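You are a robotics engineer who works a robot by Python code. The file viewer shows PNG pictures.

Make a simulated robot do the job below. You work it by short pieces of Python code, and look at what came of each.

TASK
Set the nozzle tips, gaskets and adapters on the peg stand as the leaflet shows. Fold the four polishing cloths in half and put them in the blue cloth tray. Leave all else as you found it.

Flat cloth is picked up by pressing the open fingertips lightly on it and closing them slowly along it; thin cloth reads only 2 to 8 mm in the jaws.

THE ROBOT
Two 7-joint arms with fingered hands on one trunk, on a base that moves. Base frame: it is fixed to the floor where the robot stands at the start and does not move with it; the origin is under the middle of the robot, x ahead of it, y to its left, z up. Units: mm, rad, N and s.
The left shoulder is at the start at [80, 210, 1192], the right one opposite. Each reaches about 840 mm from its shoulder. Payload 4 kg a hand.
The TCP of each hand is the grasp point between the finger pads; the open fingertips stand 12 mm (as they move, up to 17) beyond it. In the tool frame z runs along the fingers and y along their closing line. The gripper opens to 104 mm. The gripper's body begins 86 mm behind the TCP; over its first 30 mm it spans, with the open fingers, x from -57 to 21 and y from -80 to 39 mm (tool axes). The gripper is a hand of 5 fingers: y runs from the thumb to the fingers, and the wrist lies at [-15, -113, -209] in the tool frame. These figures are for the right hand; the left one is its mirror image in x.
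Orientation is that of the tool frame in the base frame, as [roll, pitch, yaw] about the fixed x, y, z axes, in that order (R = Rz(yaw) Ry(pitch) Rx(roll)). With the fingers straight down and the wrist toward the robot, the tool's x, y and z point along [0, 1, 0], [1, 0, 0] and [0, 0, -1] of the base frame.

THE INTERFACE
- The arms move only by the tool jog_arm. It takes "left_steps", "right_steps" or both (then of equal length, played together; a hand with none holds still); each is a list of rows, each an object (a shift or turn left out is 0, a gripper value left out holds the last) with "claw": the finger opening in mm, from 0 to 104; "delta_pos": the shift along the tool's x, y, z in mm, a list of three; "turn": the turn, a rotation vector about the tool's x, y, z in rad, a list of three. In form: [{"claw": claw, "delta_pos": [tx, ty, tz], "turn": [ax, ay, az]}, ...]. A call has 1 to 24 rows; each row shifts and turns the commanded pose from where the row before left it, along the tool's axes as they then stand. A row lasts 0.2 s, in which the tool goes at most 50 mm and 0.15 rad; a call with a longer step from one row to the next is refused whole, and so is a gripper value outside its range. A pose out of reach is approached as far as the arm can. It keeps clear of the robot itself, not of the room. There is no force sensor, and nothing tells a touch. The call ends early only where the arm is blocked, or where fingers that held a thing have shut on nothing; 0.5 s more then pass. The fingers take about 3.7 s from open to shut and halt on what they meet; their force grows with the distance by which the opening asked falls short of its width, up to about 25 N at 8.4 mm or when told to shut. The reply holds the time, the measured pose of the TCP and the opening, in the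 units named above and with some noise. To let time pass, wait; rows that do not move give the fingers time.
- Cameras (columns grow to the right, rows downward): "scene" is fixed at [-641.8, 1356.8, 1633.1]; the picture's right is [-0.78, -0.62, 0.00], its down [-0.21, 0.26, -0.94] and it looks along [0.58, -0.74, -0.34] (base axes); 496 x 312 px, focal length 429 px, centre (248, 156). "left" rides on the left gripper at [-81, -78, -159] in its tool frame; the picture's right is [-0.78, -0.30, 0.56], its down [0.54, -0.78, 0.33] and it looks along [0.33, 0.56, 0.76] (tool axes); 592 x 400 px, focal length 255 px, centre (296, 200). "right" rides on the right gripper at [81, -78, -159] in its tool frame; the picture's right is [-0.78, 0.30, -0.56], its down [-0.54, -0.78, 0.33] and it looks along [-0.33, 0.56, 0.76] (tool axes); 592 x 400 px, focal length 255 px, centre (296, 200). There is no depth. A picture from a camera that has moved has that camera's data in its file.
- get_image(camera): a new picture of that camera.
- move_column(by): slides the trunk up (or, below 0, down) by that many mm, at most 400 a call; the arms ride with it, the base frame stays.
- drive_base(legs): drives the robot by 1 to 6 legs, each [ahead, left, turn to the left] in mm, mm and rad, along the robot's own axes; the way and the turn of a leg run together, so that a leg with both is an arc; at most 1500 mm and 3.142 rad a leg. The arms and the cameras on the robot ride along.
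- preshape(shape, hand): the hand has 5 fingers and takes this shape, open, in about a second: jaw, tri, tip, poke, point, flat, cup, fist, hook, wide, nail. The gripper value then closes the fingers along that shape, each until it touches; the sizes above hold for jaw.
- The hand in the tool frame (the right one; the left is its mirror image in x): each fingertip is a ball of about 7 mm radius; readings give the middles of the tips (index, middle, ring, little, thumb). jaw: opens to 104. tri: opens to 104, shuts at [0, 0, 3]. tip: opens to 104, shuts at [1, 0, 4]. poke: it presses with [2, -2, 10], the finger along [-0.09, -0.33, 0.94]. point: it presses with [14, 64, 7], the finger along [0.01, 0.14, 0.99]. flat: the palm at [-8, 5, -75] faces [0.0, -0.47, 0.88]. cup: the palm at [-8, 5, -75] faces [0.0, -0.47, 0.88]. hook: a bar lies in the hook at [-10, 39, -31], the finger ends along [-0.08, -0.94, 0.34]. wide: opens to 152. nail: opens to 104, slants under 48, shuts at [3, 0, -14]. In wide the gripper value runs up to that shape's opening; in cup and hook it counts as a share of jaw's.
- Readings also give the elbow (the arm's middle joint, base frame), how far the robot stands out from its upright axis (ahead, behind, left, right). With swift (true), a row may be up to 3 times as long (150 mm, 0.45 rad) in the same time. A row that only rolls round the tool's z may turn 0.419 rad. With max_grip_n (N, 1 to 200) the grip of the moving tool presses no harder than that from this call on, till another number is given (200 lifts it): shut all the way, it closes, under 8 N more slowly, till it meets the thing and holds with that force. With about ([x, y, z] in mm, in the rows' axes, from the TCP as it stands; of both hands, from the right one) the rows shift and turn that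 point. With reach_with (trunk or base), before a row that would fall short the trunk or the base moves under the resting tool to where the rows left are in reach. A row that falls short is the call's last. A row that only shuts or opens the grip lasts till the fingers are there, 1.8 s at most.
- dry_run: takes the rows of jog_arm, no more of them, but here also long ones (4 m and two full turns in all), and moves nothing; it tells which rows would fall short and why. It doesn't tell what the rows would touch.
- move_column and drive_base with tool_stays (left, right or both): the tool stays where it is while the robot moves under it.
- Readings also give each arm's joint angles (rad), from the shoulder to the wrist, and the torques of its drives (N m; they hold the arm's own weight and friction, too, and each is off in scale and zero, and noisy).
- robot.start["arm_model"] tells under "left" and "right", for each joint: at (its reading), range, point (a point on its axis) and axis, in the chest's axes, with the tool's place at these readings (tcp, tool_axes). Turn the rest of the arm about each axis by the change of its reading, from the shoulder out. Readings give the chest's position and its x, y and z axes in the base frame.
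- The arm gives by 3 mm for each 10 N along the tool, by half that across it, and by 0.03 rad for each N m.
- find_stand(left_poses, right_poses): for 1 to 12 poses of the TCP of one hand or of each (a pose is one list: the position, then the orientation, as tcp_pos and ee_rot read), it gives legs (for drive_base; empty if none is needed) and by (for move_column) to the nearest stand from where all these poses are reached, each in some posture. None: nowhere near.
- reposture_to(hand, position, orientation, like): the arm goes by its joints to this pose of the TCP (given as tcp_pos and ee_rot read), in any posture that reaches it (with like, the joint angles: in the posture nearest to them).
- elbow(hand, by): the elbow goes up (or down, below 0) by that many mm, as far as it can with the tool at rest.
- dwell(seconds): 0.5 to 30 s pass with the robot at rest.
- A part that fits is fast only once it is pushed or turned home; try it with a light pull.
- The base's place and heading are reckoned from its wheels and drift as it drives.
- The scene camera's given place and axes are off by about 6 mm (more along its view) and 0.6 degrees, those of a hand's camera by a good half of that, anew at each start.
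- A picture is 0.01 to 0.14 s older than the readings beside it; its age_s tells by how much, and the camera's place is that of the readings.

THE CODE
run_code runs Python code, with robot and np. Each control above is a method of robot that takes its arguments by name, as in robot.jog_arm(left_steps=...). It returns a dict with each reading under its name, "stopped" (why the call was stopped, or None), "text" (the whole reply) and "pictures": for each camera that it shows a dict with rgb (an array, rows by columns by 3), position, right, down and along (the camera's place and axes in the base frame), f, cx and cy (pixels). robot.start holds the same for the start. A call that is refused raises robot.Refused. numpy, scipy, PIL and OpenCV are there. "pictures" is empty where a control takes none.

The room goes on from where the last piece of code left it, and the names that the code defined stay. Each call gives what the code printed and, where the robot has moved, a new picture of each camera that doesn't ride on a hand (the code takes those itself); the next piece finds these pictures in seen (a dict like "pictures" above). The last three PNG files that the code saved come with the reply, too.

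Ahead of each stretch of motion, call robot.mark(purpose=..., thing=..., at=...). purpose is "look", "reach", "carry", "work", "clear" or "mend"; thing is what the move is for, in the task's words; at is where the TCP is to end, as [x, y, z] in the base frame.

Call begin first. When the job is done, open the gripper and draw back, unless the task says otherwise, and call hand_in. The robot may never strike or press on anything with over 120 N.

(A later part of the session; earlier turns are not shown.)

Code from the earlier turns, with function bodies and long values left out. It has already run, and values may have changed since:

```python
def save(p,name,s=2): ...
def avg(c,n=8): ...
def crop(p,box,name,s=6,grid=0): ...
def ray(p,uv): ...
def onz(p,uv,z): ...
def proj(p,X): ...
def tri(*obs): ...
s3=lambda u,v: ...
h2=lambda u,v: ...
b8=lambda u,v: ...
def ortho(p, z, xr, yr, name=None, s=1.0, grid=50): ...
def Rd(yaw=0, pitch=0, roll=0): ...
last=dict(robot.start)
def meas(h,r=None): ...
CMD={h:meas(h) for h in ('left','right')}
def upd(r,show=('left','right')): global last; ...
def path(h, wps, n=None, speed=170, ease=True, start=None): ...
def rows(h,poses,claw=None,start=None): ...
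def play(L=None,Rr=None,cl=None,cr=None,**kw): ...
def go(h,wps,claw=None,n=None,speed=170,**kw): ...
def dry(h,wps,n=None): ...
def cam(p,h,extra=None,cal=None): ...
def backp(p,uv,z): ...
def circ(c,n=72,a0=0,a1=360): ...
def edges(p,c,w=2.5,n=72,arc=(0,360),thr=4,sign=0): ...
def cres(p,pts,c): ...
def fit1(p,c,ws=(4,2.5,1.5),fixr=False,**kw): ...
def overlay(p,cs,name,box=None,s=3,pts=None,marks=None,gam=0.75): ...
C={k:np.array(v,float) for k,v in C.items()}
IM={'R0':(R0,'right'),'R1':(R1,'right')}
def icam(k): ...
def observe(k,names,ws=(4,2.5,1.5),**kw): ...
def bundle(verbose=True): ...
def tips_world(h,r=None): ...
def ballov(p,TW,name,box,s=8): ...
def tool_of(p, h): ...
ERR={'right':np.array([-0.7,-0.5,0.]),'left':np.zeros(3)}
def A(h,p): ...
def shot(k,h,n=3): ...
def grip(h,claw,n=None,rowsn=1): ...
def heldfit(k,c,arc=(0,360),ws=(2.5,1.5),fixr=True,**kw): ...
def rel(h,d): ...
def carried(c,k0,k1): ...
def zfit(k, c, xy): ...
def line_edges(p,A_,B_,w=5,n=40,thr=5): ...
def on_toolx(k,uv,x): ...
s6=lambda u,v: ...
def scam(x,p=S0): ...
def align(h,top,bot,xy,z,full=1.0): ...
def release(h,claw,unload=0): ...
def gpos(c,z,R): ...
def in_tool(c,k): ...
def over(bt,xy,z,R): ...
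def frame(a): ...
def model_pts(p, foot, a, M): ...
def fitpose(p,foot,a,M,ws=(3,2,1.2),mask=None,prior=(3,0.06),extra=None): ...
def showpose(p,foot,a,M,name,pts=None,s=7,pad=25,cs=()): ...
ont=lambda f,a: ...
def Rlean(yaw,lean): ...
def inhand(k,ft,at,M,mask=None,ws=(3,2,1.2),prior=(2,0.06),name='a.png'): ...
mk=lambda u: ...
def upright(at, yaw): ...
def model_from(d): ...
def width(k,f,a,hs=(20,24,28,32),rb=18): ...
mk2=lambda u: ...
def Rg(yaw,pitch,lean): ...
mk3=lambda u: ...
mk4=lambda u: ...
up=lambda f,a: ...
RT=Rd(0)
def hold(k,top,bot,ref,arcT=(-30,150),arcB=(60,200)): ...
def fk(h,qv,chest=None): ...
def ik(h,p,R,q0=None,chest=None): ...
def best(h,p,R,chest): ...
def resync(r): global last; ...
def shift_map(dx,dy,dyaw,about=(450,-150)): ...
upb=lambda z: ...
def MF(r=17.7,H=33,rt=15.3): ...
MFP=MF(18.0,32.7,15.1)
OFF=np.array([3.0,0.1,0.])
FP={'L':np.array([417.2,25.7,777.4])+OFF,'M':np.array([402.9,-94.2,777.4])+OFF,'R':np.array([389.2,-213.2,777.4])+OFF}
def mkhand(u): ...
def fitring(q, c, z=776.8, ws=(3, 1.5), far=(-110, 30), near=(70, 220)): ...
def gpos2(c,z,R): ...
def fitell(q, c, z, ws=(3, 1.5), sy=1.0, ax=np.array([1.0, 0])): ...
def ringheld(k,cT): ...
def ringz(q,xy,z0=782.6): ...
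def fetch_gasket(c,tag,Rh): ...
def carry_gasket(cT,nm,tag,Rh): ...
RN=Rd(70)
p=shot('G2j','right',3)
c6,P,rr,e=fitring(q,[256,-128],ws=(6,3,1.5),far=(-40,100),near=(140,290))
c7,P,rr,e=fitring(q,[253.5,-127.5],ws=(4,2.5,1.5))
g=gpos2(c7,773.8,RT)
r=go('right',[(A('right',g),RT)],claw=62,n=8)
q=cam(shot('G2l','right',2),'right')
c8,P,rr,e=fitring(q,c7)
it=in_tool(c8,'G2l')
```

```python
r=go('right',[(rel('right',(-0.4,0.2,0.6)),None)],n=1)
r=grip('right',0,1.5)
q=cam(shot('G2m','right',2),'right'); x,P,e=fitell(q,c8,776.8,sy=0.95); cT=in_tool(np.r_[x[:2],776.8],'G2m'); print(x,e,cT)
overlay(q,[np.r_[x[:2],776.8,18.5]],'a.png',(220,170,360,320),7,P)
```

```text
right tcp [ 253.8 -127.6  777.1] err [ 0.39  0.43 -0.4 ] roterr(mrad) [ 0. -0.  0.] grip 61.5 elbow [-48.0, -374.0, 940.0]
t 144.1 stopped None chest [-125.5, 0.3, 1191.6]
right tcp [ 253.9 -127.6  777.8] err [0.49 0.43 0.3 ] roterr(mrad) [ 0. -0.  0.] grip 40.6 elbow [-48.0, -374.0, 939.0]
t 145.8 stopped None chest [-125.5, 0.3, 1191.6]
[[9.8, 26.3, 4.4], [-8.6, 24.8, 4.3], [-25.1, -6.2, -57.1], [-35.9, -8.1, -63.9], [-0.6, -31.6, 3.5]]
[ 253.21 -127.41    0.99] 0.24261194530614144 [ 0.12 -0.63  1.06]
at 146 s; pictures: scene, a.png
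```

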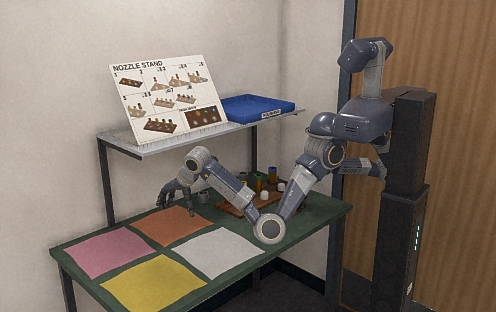

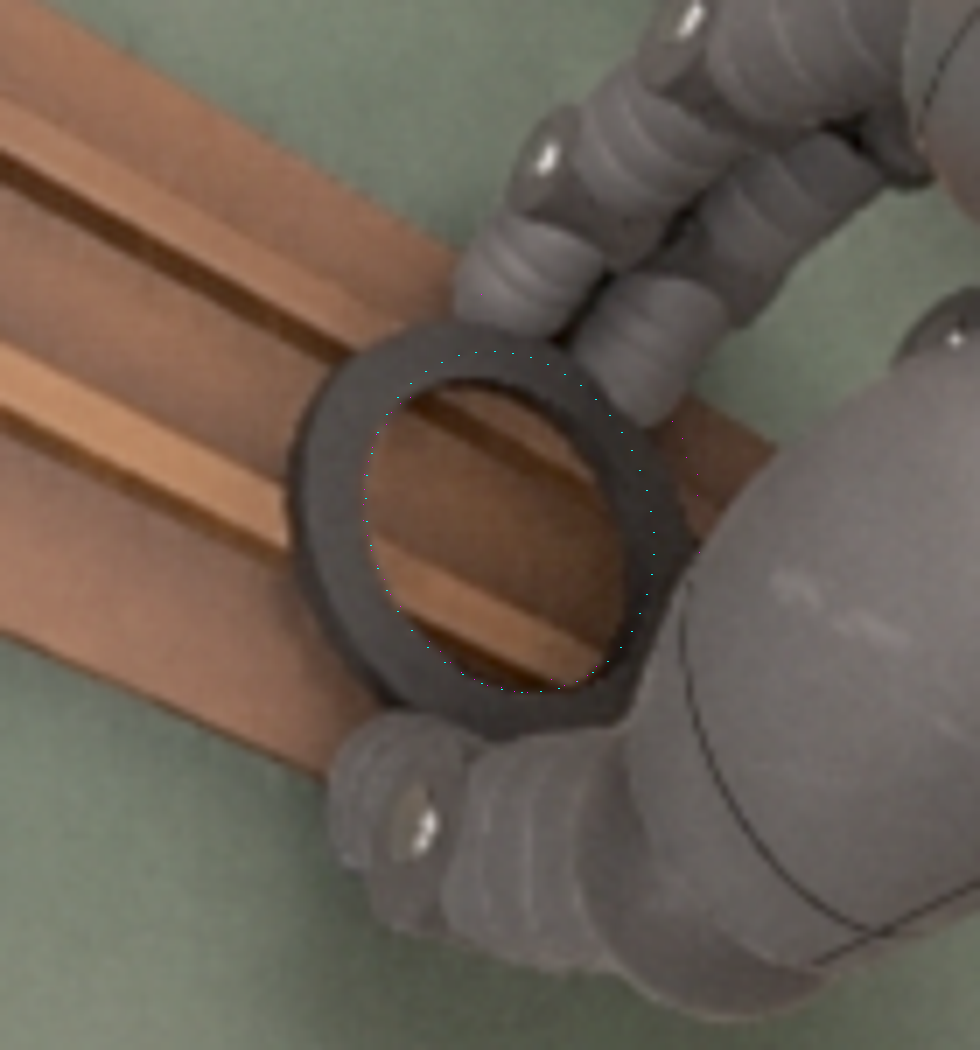

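```python
def ease_and_lift(c,tag):
    r=grip('right',46,5)
    q=cam(shot(tag+'n','right',2),'right'); TR=tool_of(IM[tag+'n'][0],'right')[1]; x,P,e=fitell(q,c,776.8,sy=0.95,ax=TR[:2,1]/np.linalg.norm(TR[:2,1])); cT=in_tool(np.r_[x[:2],776.8],tag+'n'); print(x,e,cT)
    overlay(q,[np.r_[x[:2],776.8,18.5]],'b.png',(220,170,360,320),5,P)
    if not (0.9<x[2]<0.99): return None
    robot.mark(purpose='carry',thing='gasket',at=CMD['right'][0].round().tolist())
    r=go('right',[(rel('right',(0,0,10)),None)],n=3); print(r['right_fingertips'])
    q=cam(shot(tag+'o','right',2),'right'); cc,P,s_=ringheld(tag+'o',cT)
    overlay(q,[np.r_[cc,18.5]],'a.png',(220,170,360,320),7,P)
    return cT
cT=ease_and_lift(c8,'G2')
```

```text
right tcp [ 253.9 -127.6  777.8] err [0.49 0.43 0.3 ] roterr(mrad) [ 0. -0.  0.] grip 46.4 elbow [-48.0, -374.0, 939.0]
t 147.1 stopped None chest [-125.5, 0.3, 1191.6]
[[8.4, 30.2, 4.0], [-9.5, 30.4, 4.6], [-25.7, -7.1, -55.3], [-36.8, -8.3, -63.1], [-0.6, -31.6, 3.5]]
[ 253.96 -127.04    0.99] 0.22847393630341273 [0.47 0.1  1.08]
right tcp [ 252.9 -127.9  787.8] err [-0.51  0.13  0.3 ] roterr(mrad) [-2. -0.  0.] grip 46.4 elbow [-47.0, -373.0, 939.0]
t 148.1 stopped None chest [-125.6, 0.3, 1191.6]
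[[8.4, 30.2, 4.0], [-9.5, 30.4, 4.6], [-25.7, -7.1, -55.3], [-36.8, -8.3, -63.1], [-0.1, -31.0, 2.4]]
G2o ring [ 253.32 -128.23    0.96] 786.8 d [ 0.34 -0.7 ] res 0.17
at 148 s; pictures: scene, b.png, a.png
```

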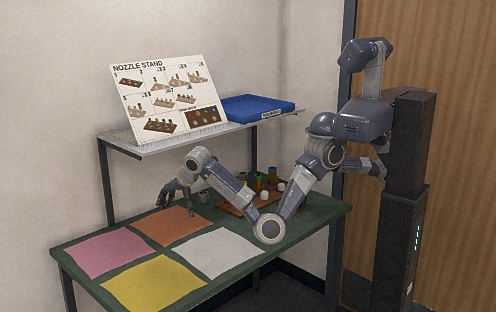

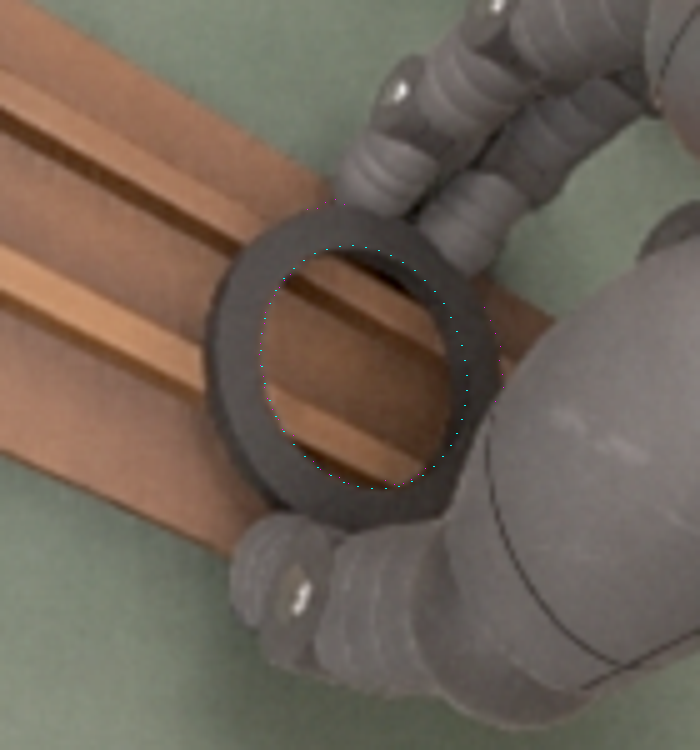

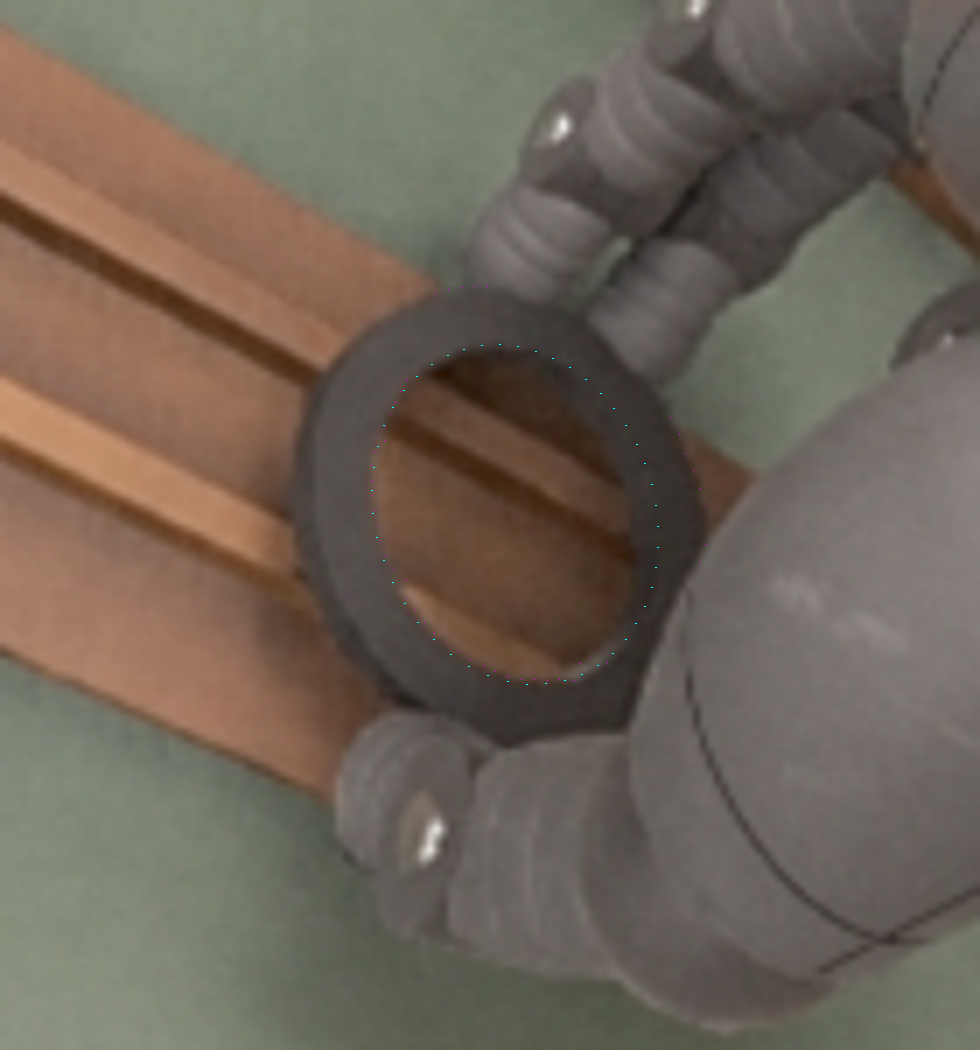

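```python
cc,P,s_=ringheld('G2o',cT); cT=in_tool(cc,'G2o'); ERR['right']=np.array([0,0.2,0.4])
def carry_gasket(cT,nm,tag,Rh):
    tg=over(cT,FP[nm][:2],821.5,Rh); p0=CMD['right'][0]
    robot.mark(purpose='carry',thing='gasket',at=[*tg[:2].round(),789])
    w=lambda s,z:(np.r_[p0[:2]*(1-s)+tg[:2]*s,z],Rh)
    r=go('right',[w(0.25,812),w(0.62,827),(A('right',tg),Rh)],speed=100); print(r['right_fingertips'])
    q=cam(shot(tag+'c','right',3),'right'); c,P,s_=ringheld(tag+'c',cT)
    f,a,P2,e=fitpose(q,FP[nm],[0,0,1.],MFP,extra=upb(777.4),ws=(3,2,1.2),prior=(3,.1),mask=lambda u:np.linalg.norm(backp(q,u,c[2]-2)[0][:2]-c[:2])<29 or mkhand(u)); print('peg',f,e,FP[nm])
    showpose(q,f,a,MFP,'a.png',np.vstack([P,P2]),7,40,cs=[np.r_[c,18.5]])
    return c,f
cM,fM=carry_gasket(cT,'M','G2',RT)
```

```text
G2o ring [ 253.32 -128.23    0.96] 786.8 d [ 0.34 -0.7 ] res 0.17
right tcp [406.6 -93.4 822.8] err [0.96 0.86 0.62] roterr(mrad) [-2. -2.  0.] grip 46.4 elbow [89.0, -314.0, 945.0]
t 150.5 stopped None chest [-124.8, 0.6, 1191.6]
[[8.4, 30.2, 4.0], [-9.5, 30.4, 4.6], [-25.7, -7.1, -55.3], [-36.8, -8.3, -63.1], [-0.1, -31.0, 2.4]]
G2c ring [406.95 -93.42   0.95] 821.7 d [0.07 0.36] res 0.12
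peg [406.05 -94.43 777.41] 0.09850114726951952 [406.09 -94.29 777.4 ]
at 151 s; pictures: scene, a.png
```

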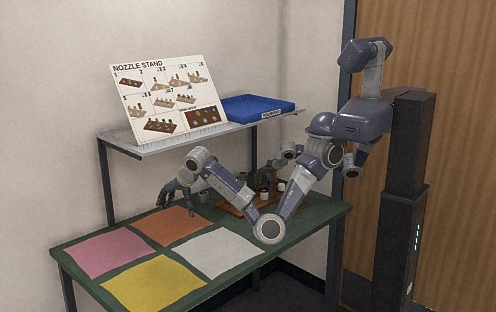

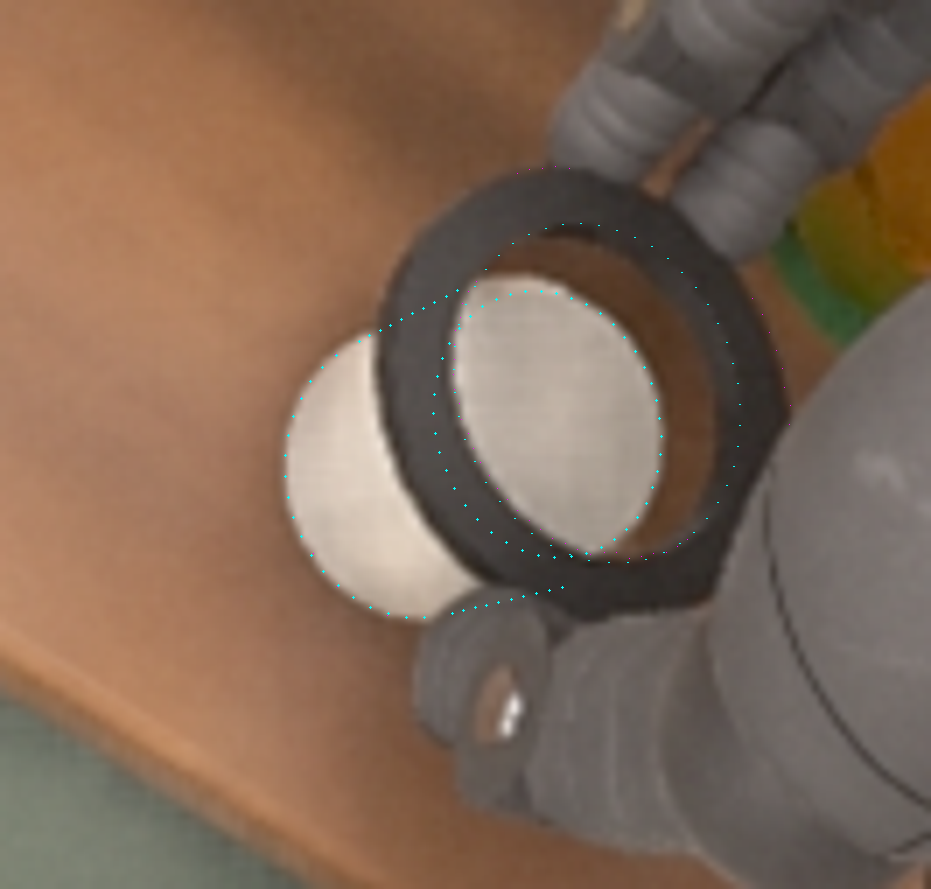

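```python
def seat_gasket(c,f,tag):
    d=np.r_[f[:2]-c[:2],0]; dz=789.6-meas('right')[0][2]
    r=go('right',[(rel('right',d+[0,0,-4.5]),None),(rel('right',d+[0,0,-16]),None),(rel('right',d+[0,0,dz]),None)],n=9)
    robot.mark(purpose='clear',thing='gasket',at=[*f[:2].round(),830])
    release('right',60)
    q=cam(shot(tag+'z','right',2),'right'); print('gasket top',ringz(q,f[:2]))
    overlay(q,[[*f[:2],782.5,25.9],[*f[:2],782.5,18.3],[*f[:2],777.5,25.9]],'a.png',(220,170,360,320),7)
FP['M'][:2]=fM[:2]; seat_gasket(cM,fM,'G2')
q=cam(IM['G2l'][0],'right'); c1_,P,rr,e=fitring(q,C['g1o'],far=(-60,90),near=(130,290)); print(c1_,rr,e,C['g1o'])
```

```text
right tcp [405.2 -94.2 789.7] err [0.46 1.07 0.72] roterr(mrad) [ 0. -2.  0.] grip 47.6 elbow [76.0, -313.0, 937.0]
t 152.8 stopped None chest [-125.0, 0.6, 1191.4]
right tcp [404.6 -95.  790. ] err [-0.14  0.27  1.02] roterr(mrad) [-2. -4.  0.] grip 62.3 elbow [75.0, -313.0, 937.0]
t 153.9 stopped None chest [-125.3, 0.5, 1191.4]
gasket top [405.89 -94.59 781.56]
[250.46 -24.63 776.8   25.5 ] [25.81 18.78] 0.15342774161251893 [251.54 -24.07 774.69  26.36]
at 154 s; pictures: scene, a.png
```

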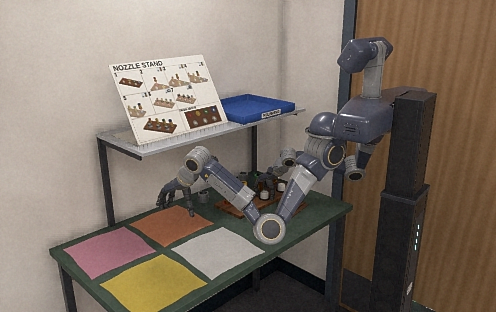

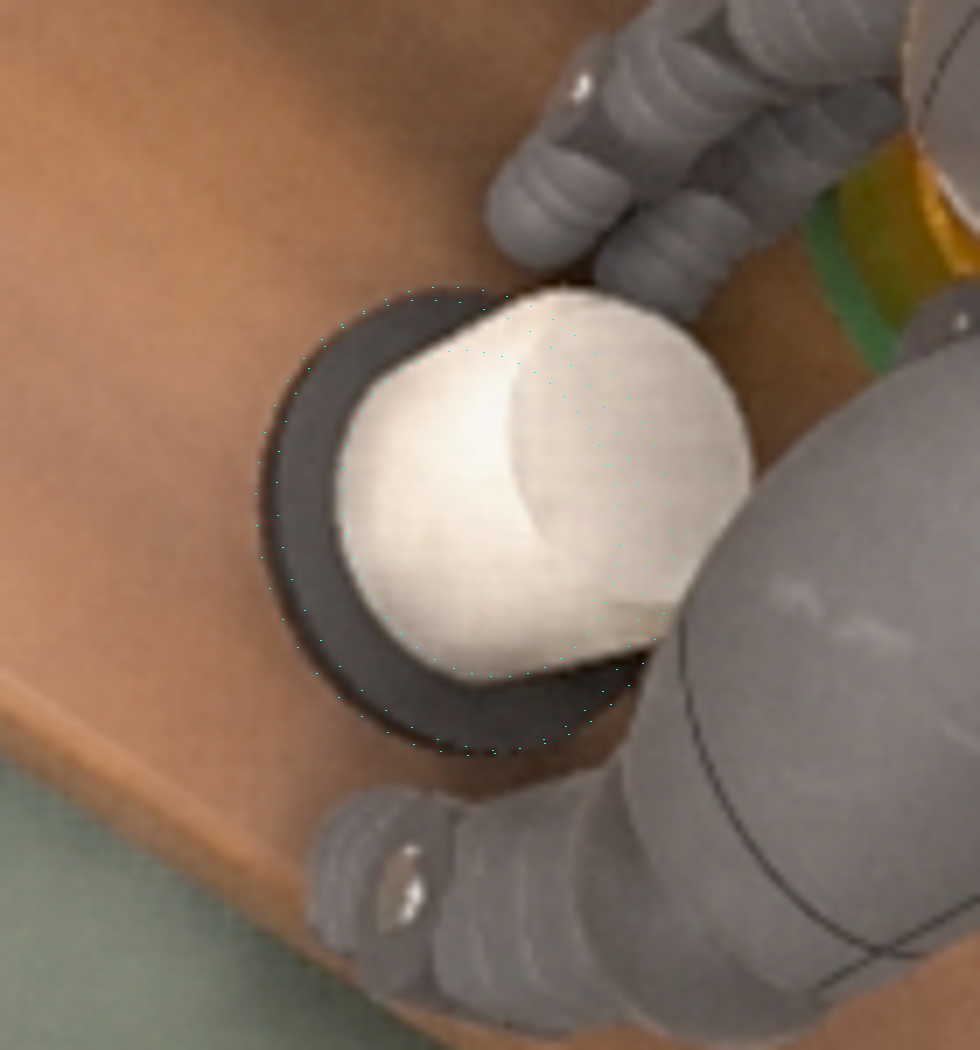

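```python
ERR['right']=np.array([0.2,0.4,0.3])
g=gpos2(c1_,774.3,RT); p0=CMD['right'][0]
robot.mark(purpose='reach',thing='gasket',at=g.round().tolist())
mid=(p0+g)/2; mid[2]=832
r=go('right',[(p0+[0,0,36],None),(mid,RT),(A('right',g+[2,0,24]),RT),(A('right',g),RT)],claw=62,speed=140)
q=cam(shot('G1a','right',2),'right'); c9,P,rr,e=fitring(q,c1_); it=in_tool(c9,'G1a'); print(c9,rr,e,'in tool',it)
cT=None
if abs(it[0])<1.1 and abs(it[1]-0.1)<1.3 and abs(it[2]-1)<0.8:
    grip('right',0,1.5)
    cT=ease_and_lift(c9,'G1')
else: overlay(q,[c9],'a.png',(220,170,360,320),7,P)
```

```text
right tcp [249.7 -24.1 778.1] err [0.04 0.93 0.7 ] roterr(mrad) [-2. -2.  2.] grip 61.8 elbow [-6.0, -294.0, 906.0]
t 156.3 stopped None chest [-125.3, 0.7, 1192.0]
[251.68 -24.13 776.8   25.5 ] [25.51 18.5 ] 0.39226097259949766 in tool [-0.04  2.09  1.35]
at 156 s; pictures: scene, a.png
```

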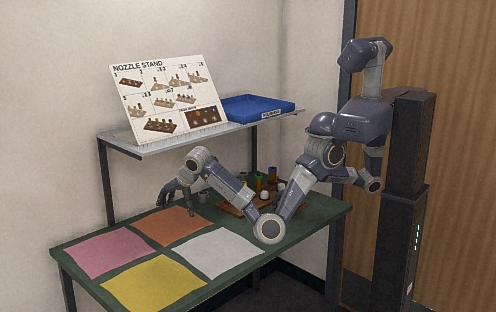

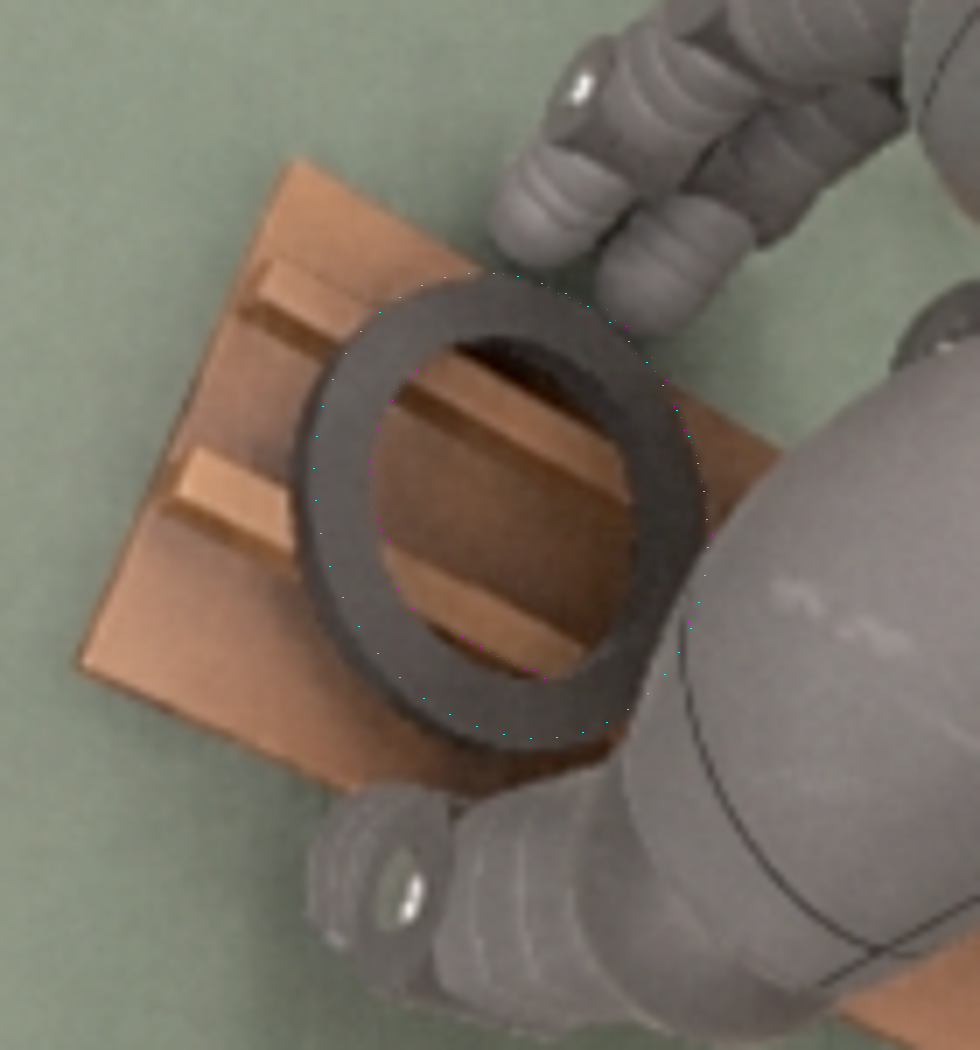

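```python
r=go('right',[(rel('right',(1.3,0.1,-0.3)),None)],claw=58,n=1)
grip('right',0,1.5)
cT=ease_and_lift([251.2,-24.0],'G1')
```

```text
right tcp [251.4 -24.  777.9] err [0.44 0.93 0.8 ] roterr(mrad) [ 0. -2.  2.] grip 57.4 elbow [-6.0, -292.0, 906.0]
t 156.9 stopped None chest [-125.4, 0.8, 1192.0]
right tcp [251.2 -24.  777.9] err [0.24 0.93 0.8 ] roterr(mrad) [-2. -2.  2.] grip 43.5 elbow [-6.0, -292.0, 906.0]
t 157.9 stopped None chest [-125.4, 0.8, 1192.0]
[[9.0, 28.0, 4.4], [-8.9, 28.2, 4.1], [-25.6, -7.7, -57.4], [-35.8, -8.2, -62.7], [-0.2, -31.3, 2.5]]
right tcp [251.3 -24.  777.9] err [0.34 0.93 0.8 ] roterr(mrad) [-2. -2.  2.] grip 44.4 elbow [-6.0, -292.0, 906.0]
t 158.7 stopped None chest [-125.4, 0.8, 1192.0]
[[8.9, 28.9, 4.0], [-8.1, 29.7, 3.9], [-24.7, -7.3, -56.2], [-35.8, -8.2, -62.7], [-0.1, -31.8, 2.6]]
[250.65 -24.03   0.95] 0.2819906593449002 [-0.08 -0.51  1.04]
right tcp [250.8 -23.7 787.6] err [-0.16  1.23  0.5 ] roterr(mrad) [ 0. -2.  2.] grip 44.7 elbow [-7.0, -288.0, 904.0]
t 159.7 stopped None chest [-125.5, 0.9, 1192.0]
[[8.9, 28.9, 4.0], [-8.1, 29.7, 3.9], [-24.7, -7.3, -56.2], [-35.8, -8.2, -62.7], [0.0, -32.5, 2.8]]
G1o ring [249.66 -23.92   0.98] 786.7 d [-0.57 -0.01] res 0.13
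at 160 s; pictures: scene, b.png, a.png
```

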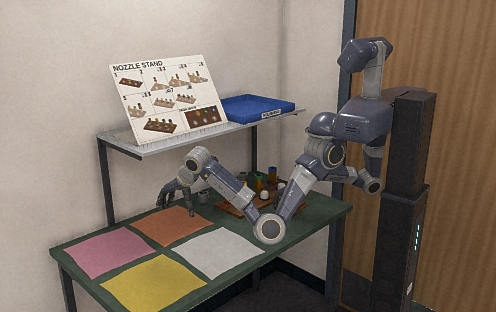

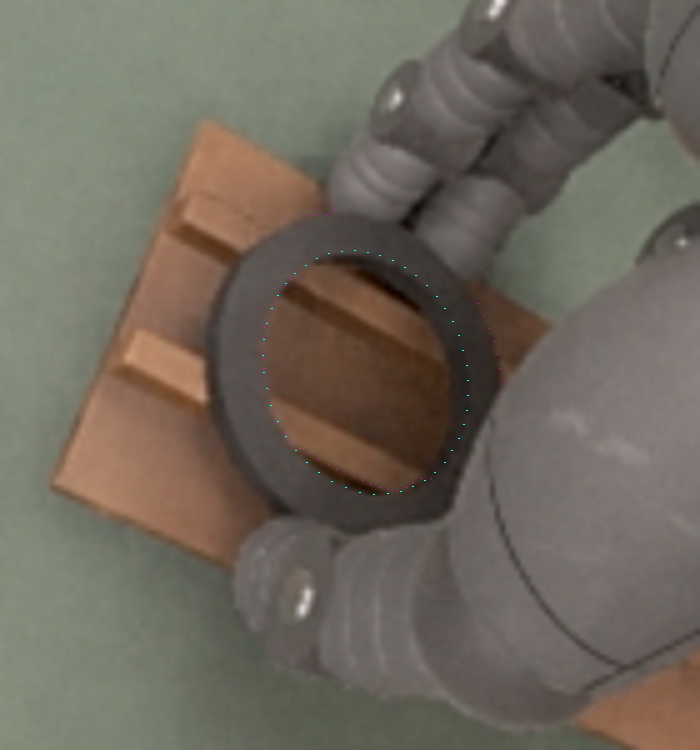

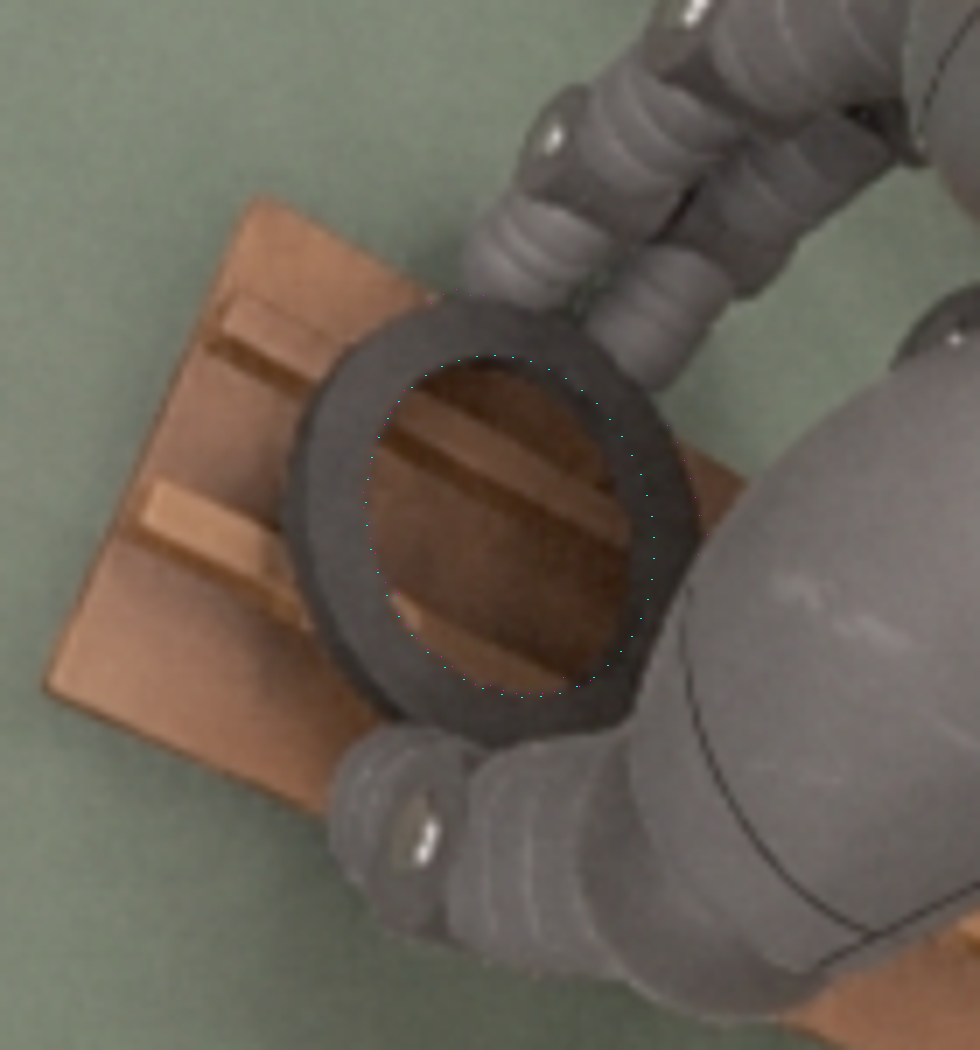

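```python
cc,P,s_=ringheld('G1o',cT); cT=in_tool(cc,'G1o'); ERR['right']=np.array([0.3,0.9,0.6])
cL,fL=carry_gasket(cT,'L','G1',RT)
```

```text
G1o ring [249.66 -23.92   0.98] 786.7 d [-0.57 -0.01] res 0.13
right tcp [421.3  25.9 822.5] err [0.33 0.91 0.56] roterr(mrad) [-2. -4.  0.] grip 44.7 elbow [151.0, -241.0, 968.0]
t 162.5 stopped None chest [-124.7, 1.1, 1191.4]
[[8.9, 28.9, 4.0], [-8.1, 29.7, 3.9], [-24.7, -7.3, -56.2], [-35.8, -8.2, -62.7], [0.0, -32.5, 2.8]]
G1c ring [419.8   25.66   0.97] 821.3 d [-0.12  0.09] res 0.11
peg [419.87  24.82 777.41] 0.09437945895529383 [420.2  25.8 777.4]
at 163 s; pictures: scene, a.png
```

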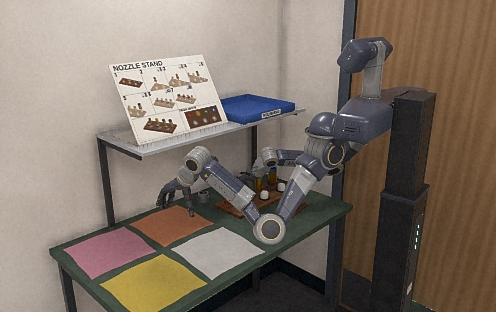

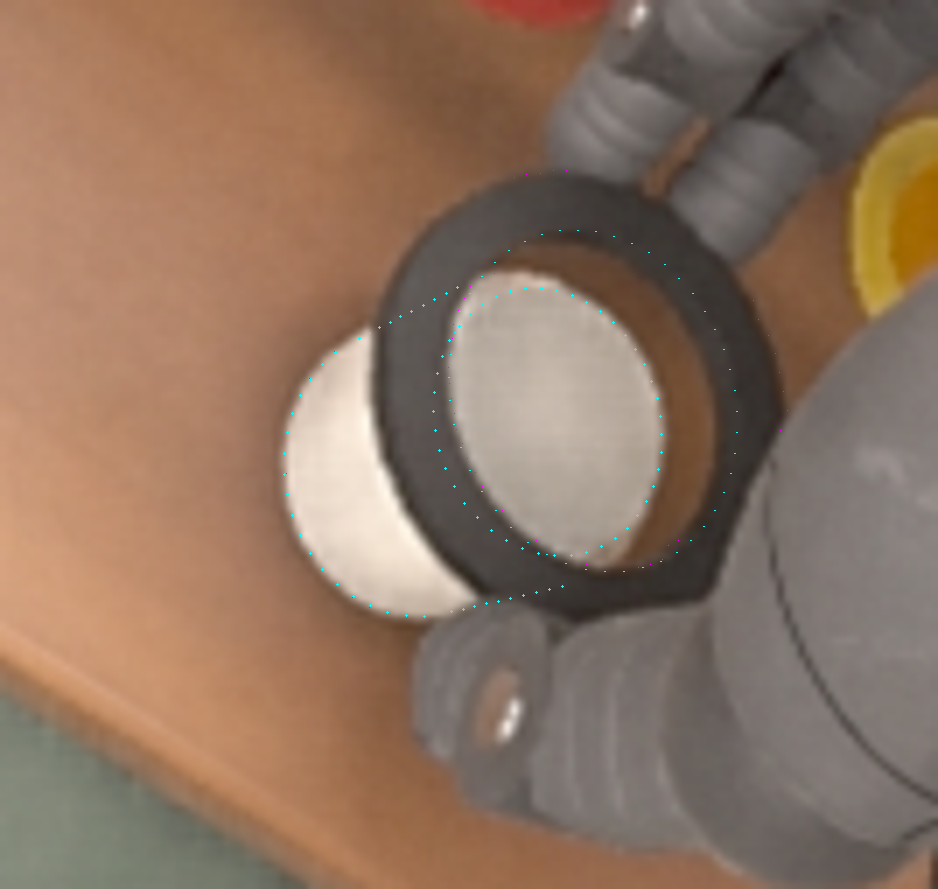

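```python
FP['L'][:2]=fL[:2]; seat_gasket(cL,fL,'G1')
for yaw in (0,15):
    print(best('right',(198,153,815),Rd(yaw),np.array(last['chest position'])))
dry('right',[(rel('right',(0,0,36)),None),((310,90,835),RT),((198,153,820),RT),((198,153,776),RT)],n=16)
# adapter shape from earlier pictures
q=icam('R2'); c=C['aLi']-np.r_[OFF,0]
overlay(q,[c,[c[0],c[1],c[2],23.5],[c[0],c[1],782,23.5],[c[0],c[1],782,27.5],[c[0],c[1],760,27.5]],'b.png',(0,0,130,120),8)
```

```text
right tcp [420.7  25.2 790.2] err [-0.34  1.05  1.16] roterr(mrad) [ 0. -4.  0.] grip 47.0 elbow [141.0, -240.0, 959.0]
t 164.7 stopped None chest [-125.0, 1.0, 1191.5]
right tcp [420.9  25.2 789.8] err [-0.14  1.05  0.76] roterr(mrad) [-2. -4.  0.] grip 60.3 elbow [141.0, -240.0, 959.0]
t 165.6 stopped None chest [-124.8, 1.0, 1191.4]
gasket top [420.19  25.15 781.85]
(np.float64(0.0034505863786451784), np.float64(0.23379404095283696), array([-0.37,  0.8 , -1.38,  1.52,  0.14, -1.77,  1.67]), array([ 157.84, -150.21,  979.62]))
(np.float64(0.003118864323697002), np.float64(0.3895339446930848), array([-0.24,  0.76, -1.43,  1.61,  0.11, -1.62,  1.42]), array([ 156.1 , -180.01,  971.86]))
every row is in reach
right fingertips at the last pose, as now bent (base frame): [[236.0, 163.0, 772.0], [236.0, 145.0, 772.0], [191.0, 129.0, 832.0], [190.0, 117.0, 838.0], [160.0, 154.0, 773.0]]
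at 166 s; pictures: scene, a.png, b.png
```

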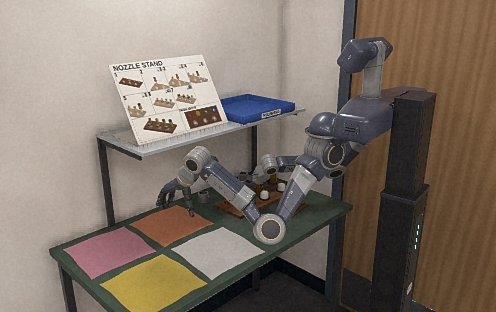

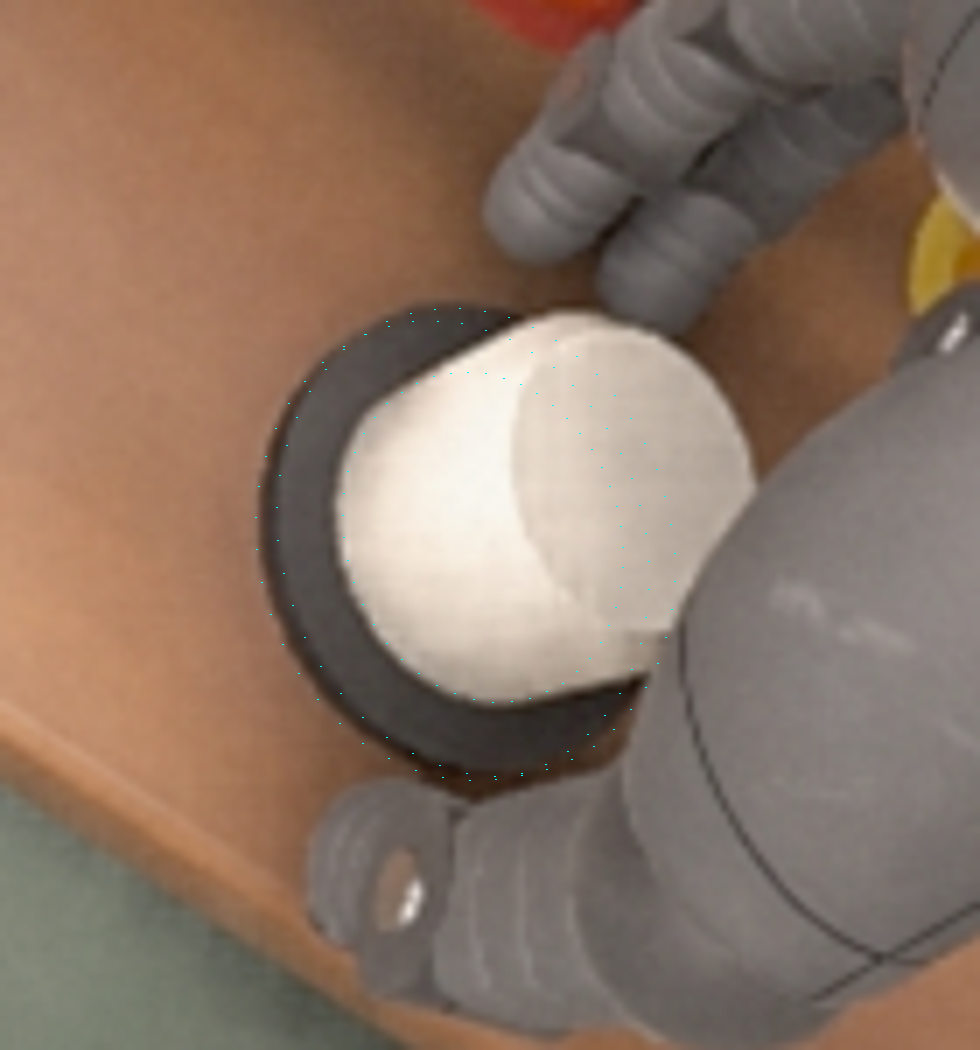

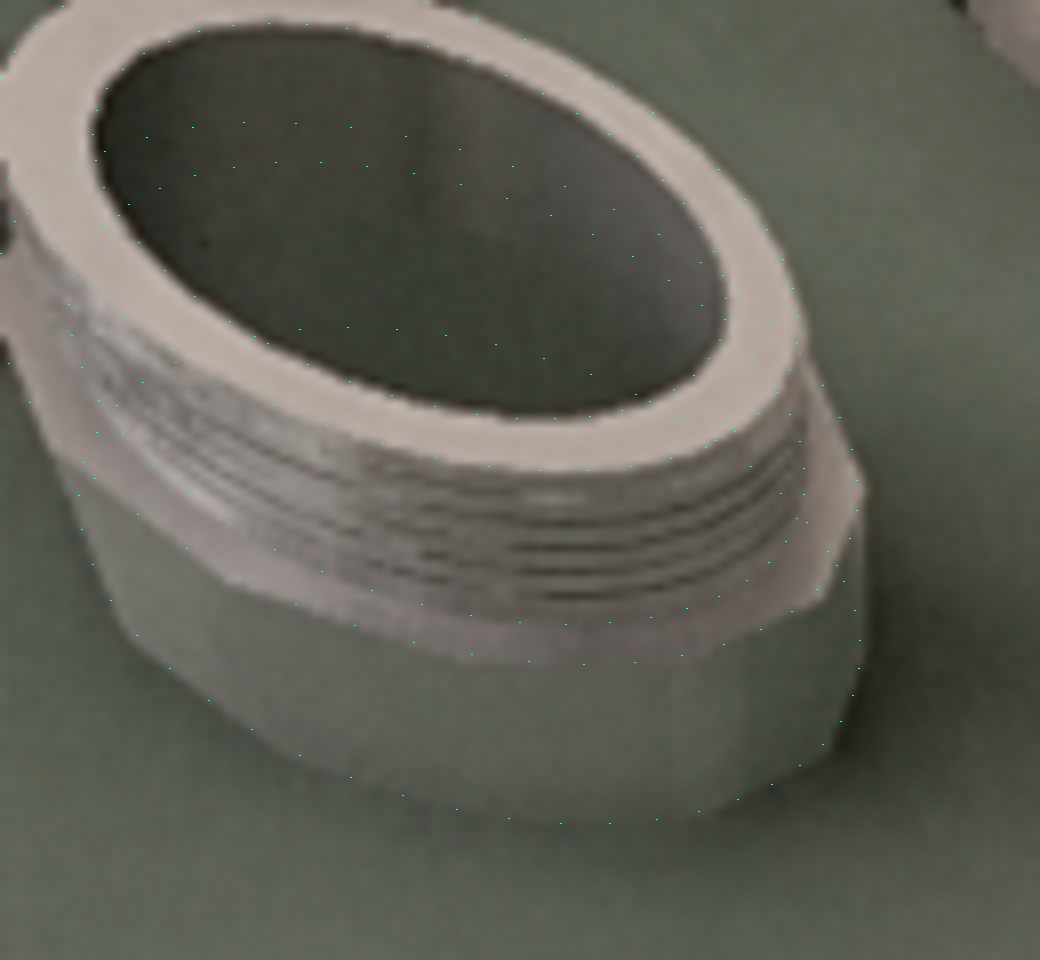

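```python
MA={'sil':[(2,20,27.6),(25,38,23.5)],'rim':[(39.7,23.5,1),(39.7,18.55,1),(22,27.6,0),(0,27.6,-1)]}
RA=Rd(10); ERR['right']=np.array([0,1.0,0.7])
robot.mark(purpose='reach',thing='adapter',at=[198,153,777])
r=go('right',[(rel('right',(0,0,36)),None),((320,88,836),Rd(5)),(A('right',(198,153,818)),RA)],claw=68,speed=160)
q=cam(shot('A1a','right',2),'right'); ca,P,e=fit1(q,[198,153.4,799.7,18.55],(4,2,1.5)); print(ca,e)
overlay(q,[ca,[ca[0],ca[1],760,27.5]],'a.png',(200,170,360,330),6,P)
```

```text
right tcp [197.2 153.1 817.8] err [-0.8  1.1  0.5] roterr(mrad) [-2.  0. -1.] grip 68.4 elbow [118.0, -169.0, 943.0]
t 168.2 stopped None chest [-125.3, 1.5, 1191.1]
[198.62 152.94 799.7   18.63] 0.12511993807541097
at 168 s; pictures: scene, a.png
```

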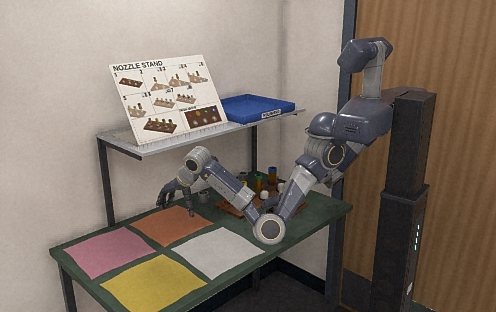

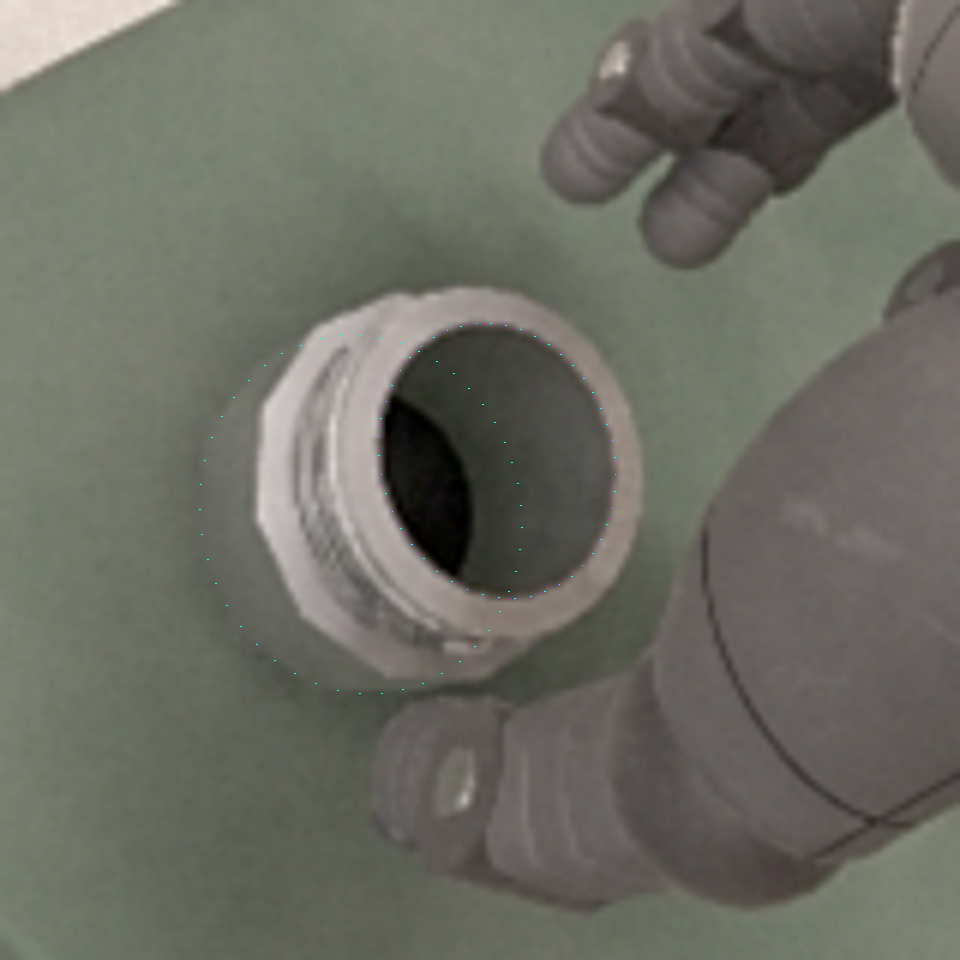

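```python
def adapter_fit(k,top,bot):
    q=cam(IM[k][0],'right'); tp,TR=tool_of(IM[k][0],'right'); yaw=np.degrees(np.arctan2(TR[1,1],TR[0,1]))
    t,P,e=fit1(q,np.r_[top[:3],18.55],(3,1.5),fixr=True,arc=(yaw-20,yaw+190))
    b,P2,e2=fit1(q,np.r_[bot[:3],27.5],(2.5,1.5),fixr=True,arc=(yaw+60,yaw+170))
    return t,b,np.vstack([P,P2]),e,e2
def grasp_adapter(ca,Rh,tag,claw=66):
    g=np.r_[ca[:2],772.5]-Rh@np.array([0,0.6,3.7])
    r=go('right',[(A('right',g+[0,0,22]),Rh),(A('right',g),Rh)],claw=claw,n=5)
    shot(tag+'b','right',2); t0,b0,P,e,e2=adapter_fit(tag+'b',ca,np.r_[ca[:2],760]); it=in_tool(t0,tag+'b'); print(t0,b0,e,e2,it)
    if abs(it[0])>1.5 or abs(it[1]-0.5)>2: return None
    grip('right',0,8)
    robot.mark(purpose='carry',thing='adapter',at=(g+[0,0,10]).round().tolist())
    r=go('right',[(rel('right',(0,0,10)),None)],n=3); print(r['right_fingertips'])
    shot(tag+'c','right',2); pt,pb=carried(t0,tag+'b',tag+'c'),carried(b0,tag+'b',tag+'c'); t,b,P,e,e2=adapter_fit(tag+'c',pt,pb); print('top d',(t-pt)[:2],'bottom d',(b-pb)[:2],e,e2)
    overlay(cam(IM[tag+'c'][0],'right'),[t,b],'a.png',(210,160,380,330),6,P)
    return dict(t=t,b=b,k=tag+'c',bias=tool_of(IM[tag+'b'][0],'right')[1].T@np.r_[(b0-t0)[:2],0])
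ERR['right']=np.array([-0.7,1.0,0.5])
H=grasp_adapter(ca,RA,'A1')
```

```text
right tcp [199.  152.5 776.4] err [0.27 0.66 0.7 ] roterr(mrad) [-2.  1. -1.] grip 66.1 elbow [107.0, -179.0, 936.0]
t 169.5 stopped None chest [-125.2, 1.4, 1191.8]
[198.72 153.05 799.7   18.55] [198.6  152.88 760.    27.5 ] 0.2055189358245919 0.3716087652927515 [  0.53  -0.12 -23.12]
right tcp [198.2 152.1 775.9] err [-0.53  0.26  0.2 ] roterr(mrad) [-2.  1. -1.] grip 48.1 elbow [107.0, -179.0, 935.0]
t 171.0 stopped None chest [-125.2, 1.4, 1191.8]
[[9.3, 32.0, 3.7], [-9.3, 30.8, 3.5], [-24.5, -7.0, -59.8], [-36.5, -6.5, -65.6], [0.0, -33.0, 3.1]]
right tcp [198.4 152.2 785.9] err [-0.33  0.36  0.2 ] roterr(mrad) [-2.  1. -1.] grip 48.1 elbow [109.0, -177.0, 937.0]
t 172.1 stopped None chest [-125.1, 1.4, 1191.7]
[[9.3, 32.0, 3.7], [-9.3, 30.8, 3.5], [-24.5, -4.9, -65.0], [-36.7, -5.6, -70.3], [0.0, -33.0, 3.1]]
top d [ 0.07 -0.19] bottom d [0.09 0.27] 0.24206406088507662 0.37531885099418977
at 172 s; pictures: scene, a.png
```

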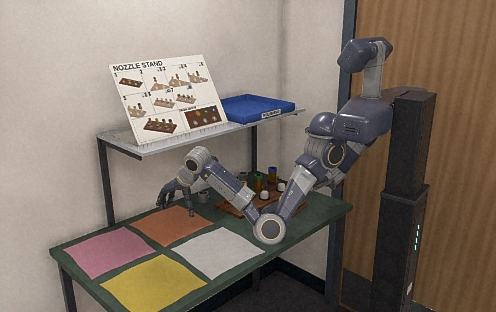

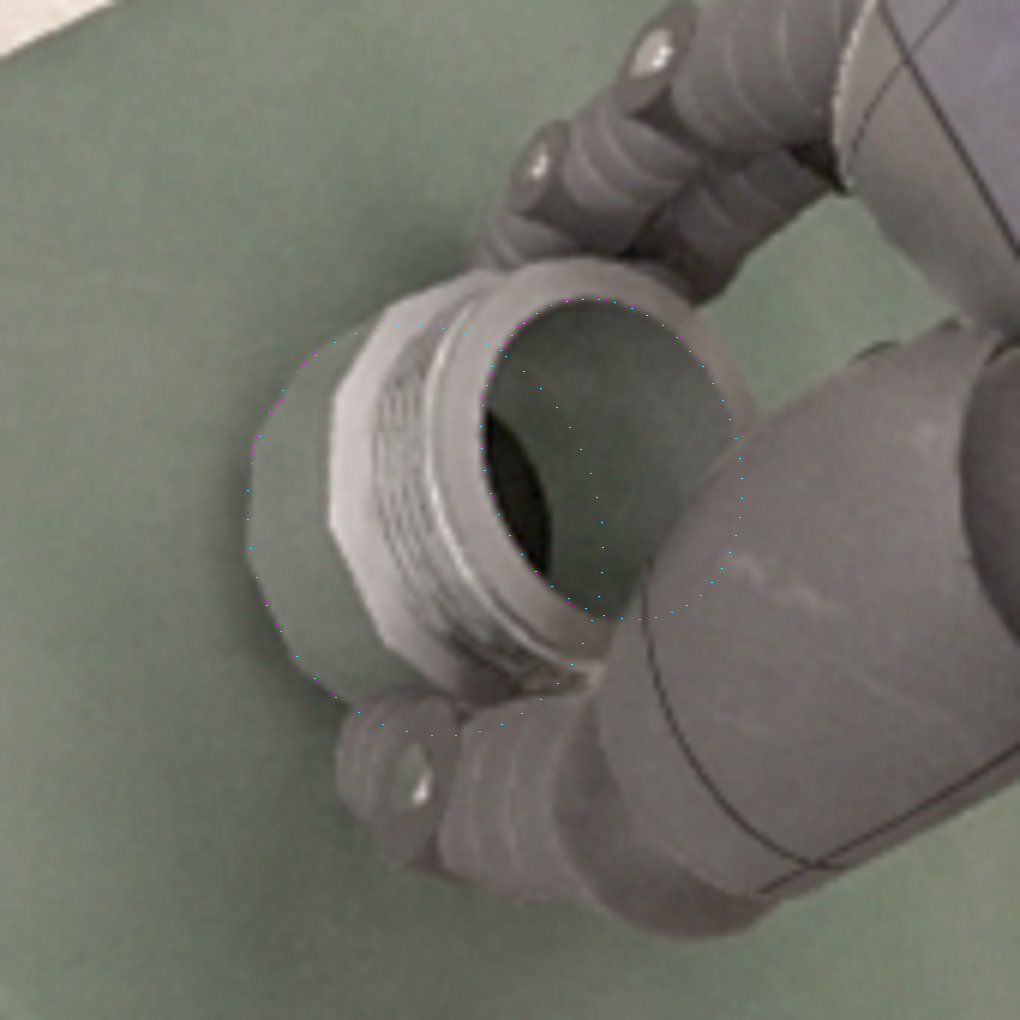

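```python
def hover_adapter(H,nm,via,Rh,tag,speed=110):
    bt=in_tool(H['b'],H['k'])-H['bias']; tg=over(bt,FP[nm][:2],817,Rh)
    robot.mark(purpose='carry',thing='adapter',at=[*tg[:2].round(),799])
    r=go('right',via+[(A('right',tg),Rh)],speed=speed); print(r['right_fingertips'])
    if r['stopped']: return None
    k=tag+'d'; q=cam(shot(k,'right',3),'right'); pt,pb=carried(H['t'],H['k'],k),carried(H['b'],H['k'],k); t,b,P,e,e2=adapter_fit(k,pt,pb); print('top',t,'d',(t-pt)[:2],'bottom',b,'d',(b-pb)[:2],e,e2)
    TR=tool_of(IM[k][0],'right')[1]; bot=b[:3]-TR@H['bias']
    g,Pg,eg=fit1(q,[*FP[nm][:2],777.4,25.9],(2.5,1.5),fixr=True,arc=(70,190)); print('gasket outline',g,eg,'peg',FP[nm],'foot',bot)
    overlay(q,[t,b,g,[*FP[nm][:2],782.2,18.2]],'a.png',(190,160,380,330),6,np.vstack([P,Pg]))
    return dict(t=t,b=b,k=k,bias=H['bias'],bot=bot,g=g)
ERR['right']=np.array([0.3,0.7,0.6])
H2=hover_adapter(H,'M',[((222,120,812),Rd(8)),((325,-5,838),Rd(3))],RT,'A1')
```

```text
right tcp [405.5 -95.7 833.1] err [-0.2   0.27  0.12] roterr(mrad) [ 2. -4.  3.] grip 48.1 elbow [88.0, -312.0, 942.0]
t 176.0 stopped None chest [-124.7, 0.5, 1191.3]
[[9.3, 32.0, 3.7], [-9.3, 30.8, 3.5], [-25.1, -5.1, -66.4], [-36.7, -5.6, -70.3], [0.0, -33.0, 3.1]]
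top [405.39 -95.32 856.26  18.55] d [0.1  0.06] bottom [405.55 -95.06 816.55  27.5 ] d [ 0.15 -0.09] 0.2673911582408905 0.39258808416342644
gasket outline [406.39 -94.58 777.4   25.9 ] 0.09622007097936118 peg [406.05 -94.43 777.4 ] foot [405.69 -94.9  816.55]
at 176 s; pictures: scene, a.png
```

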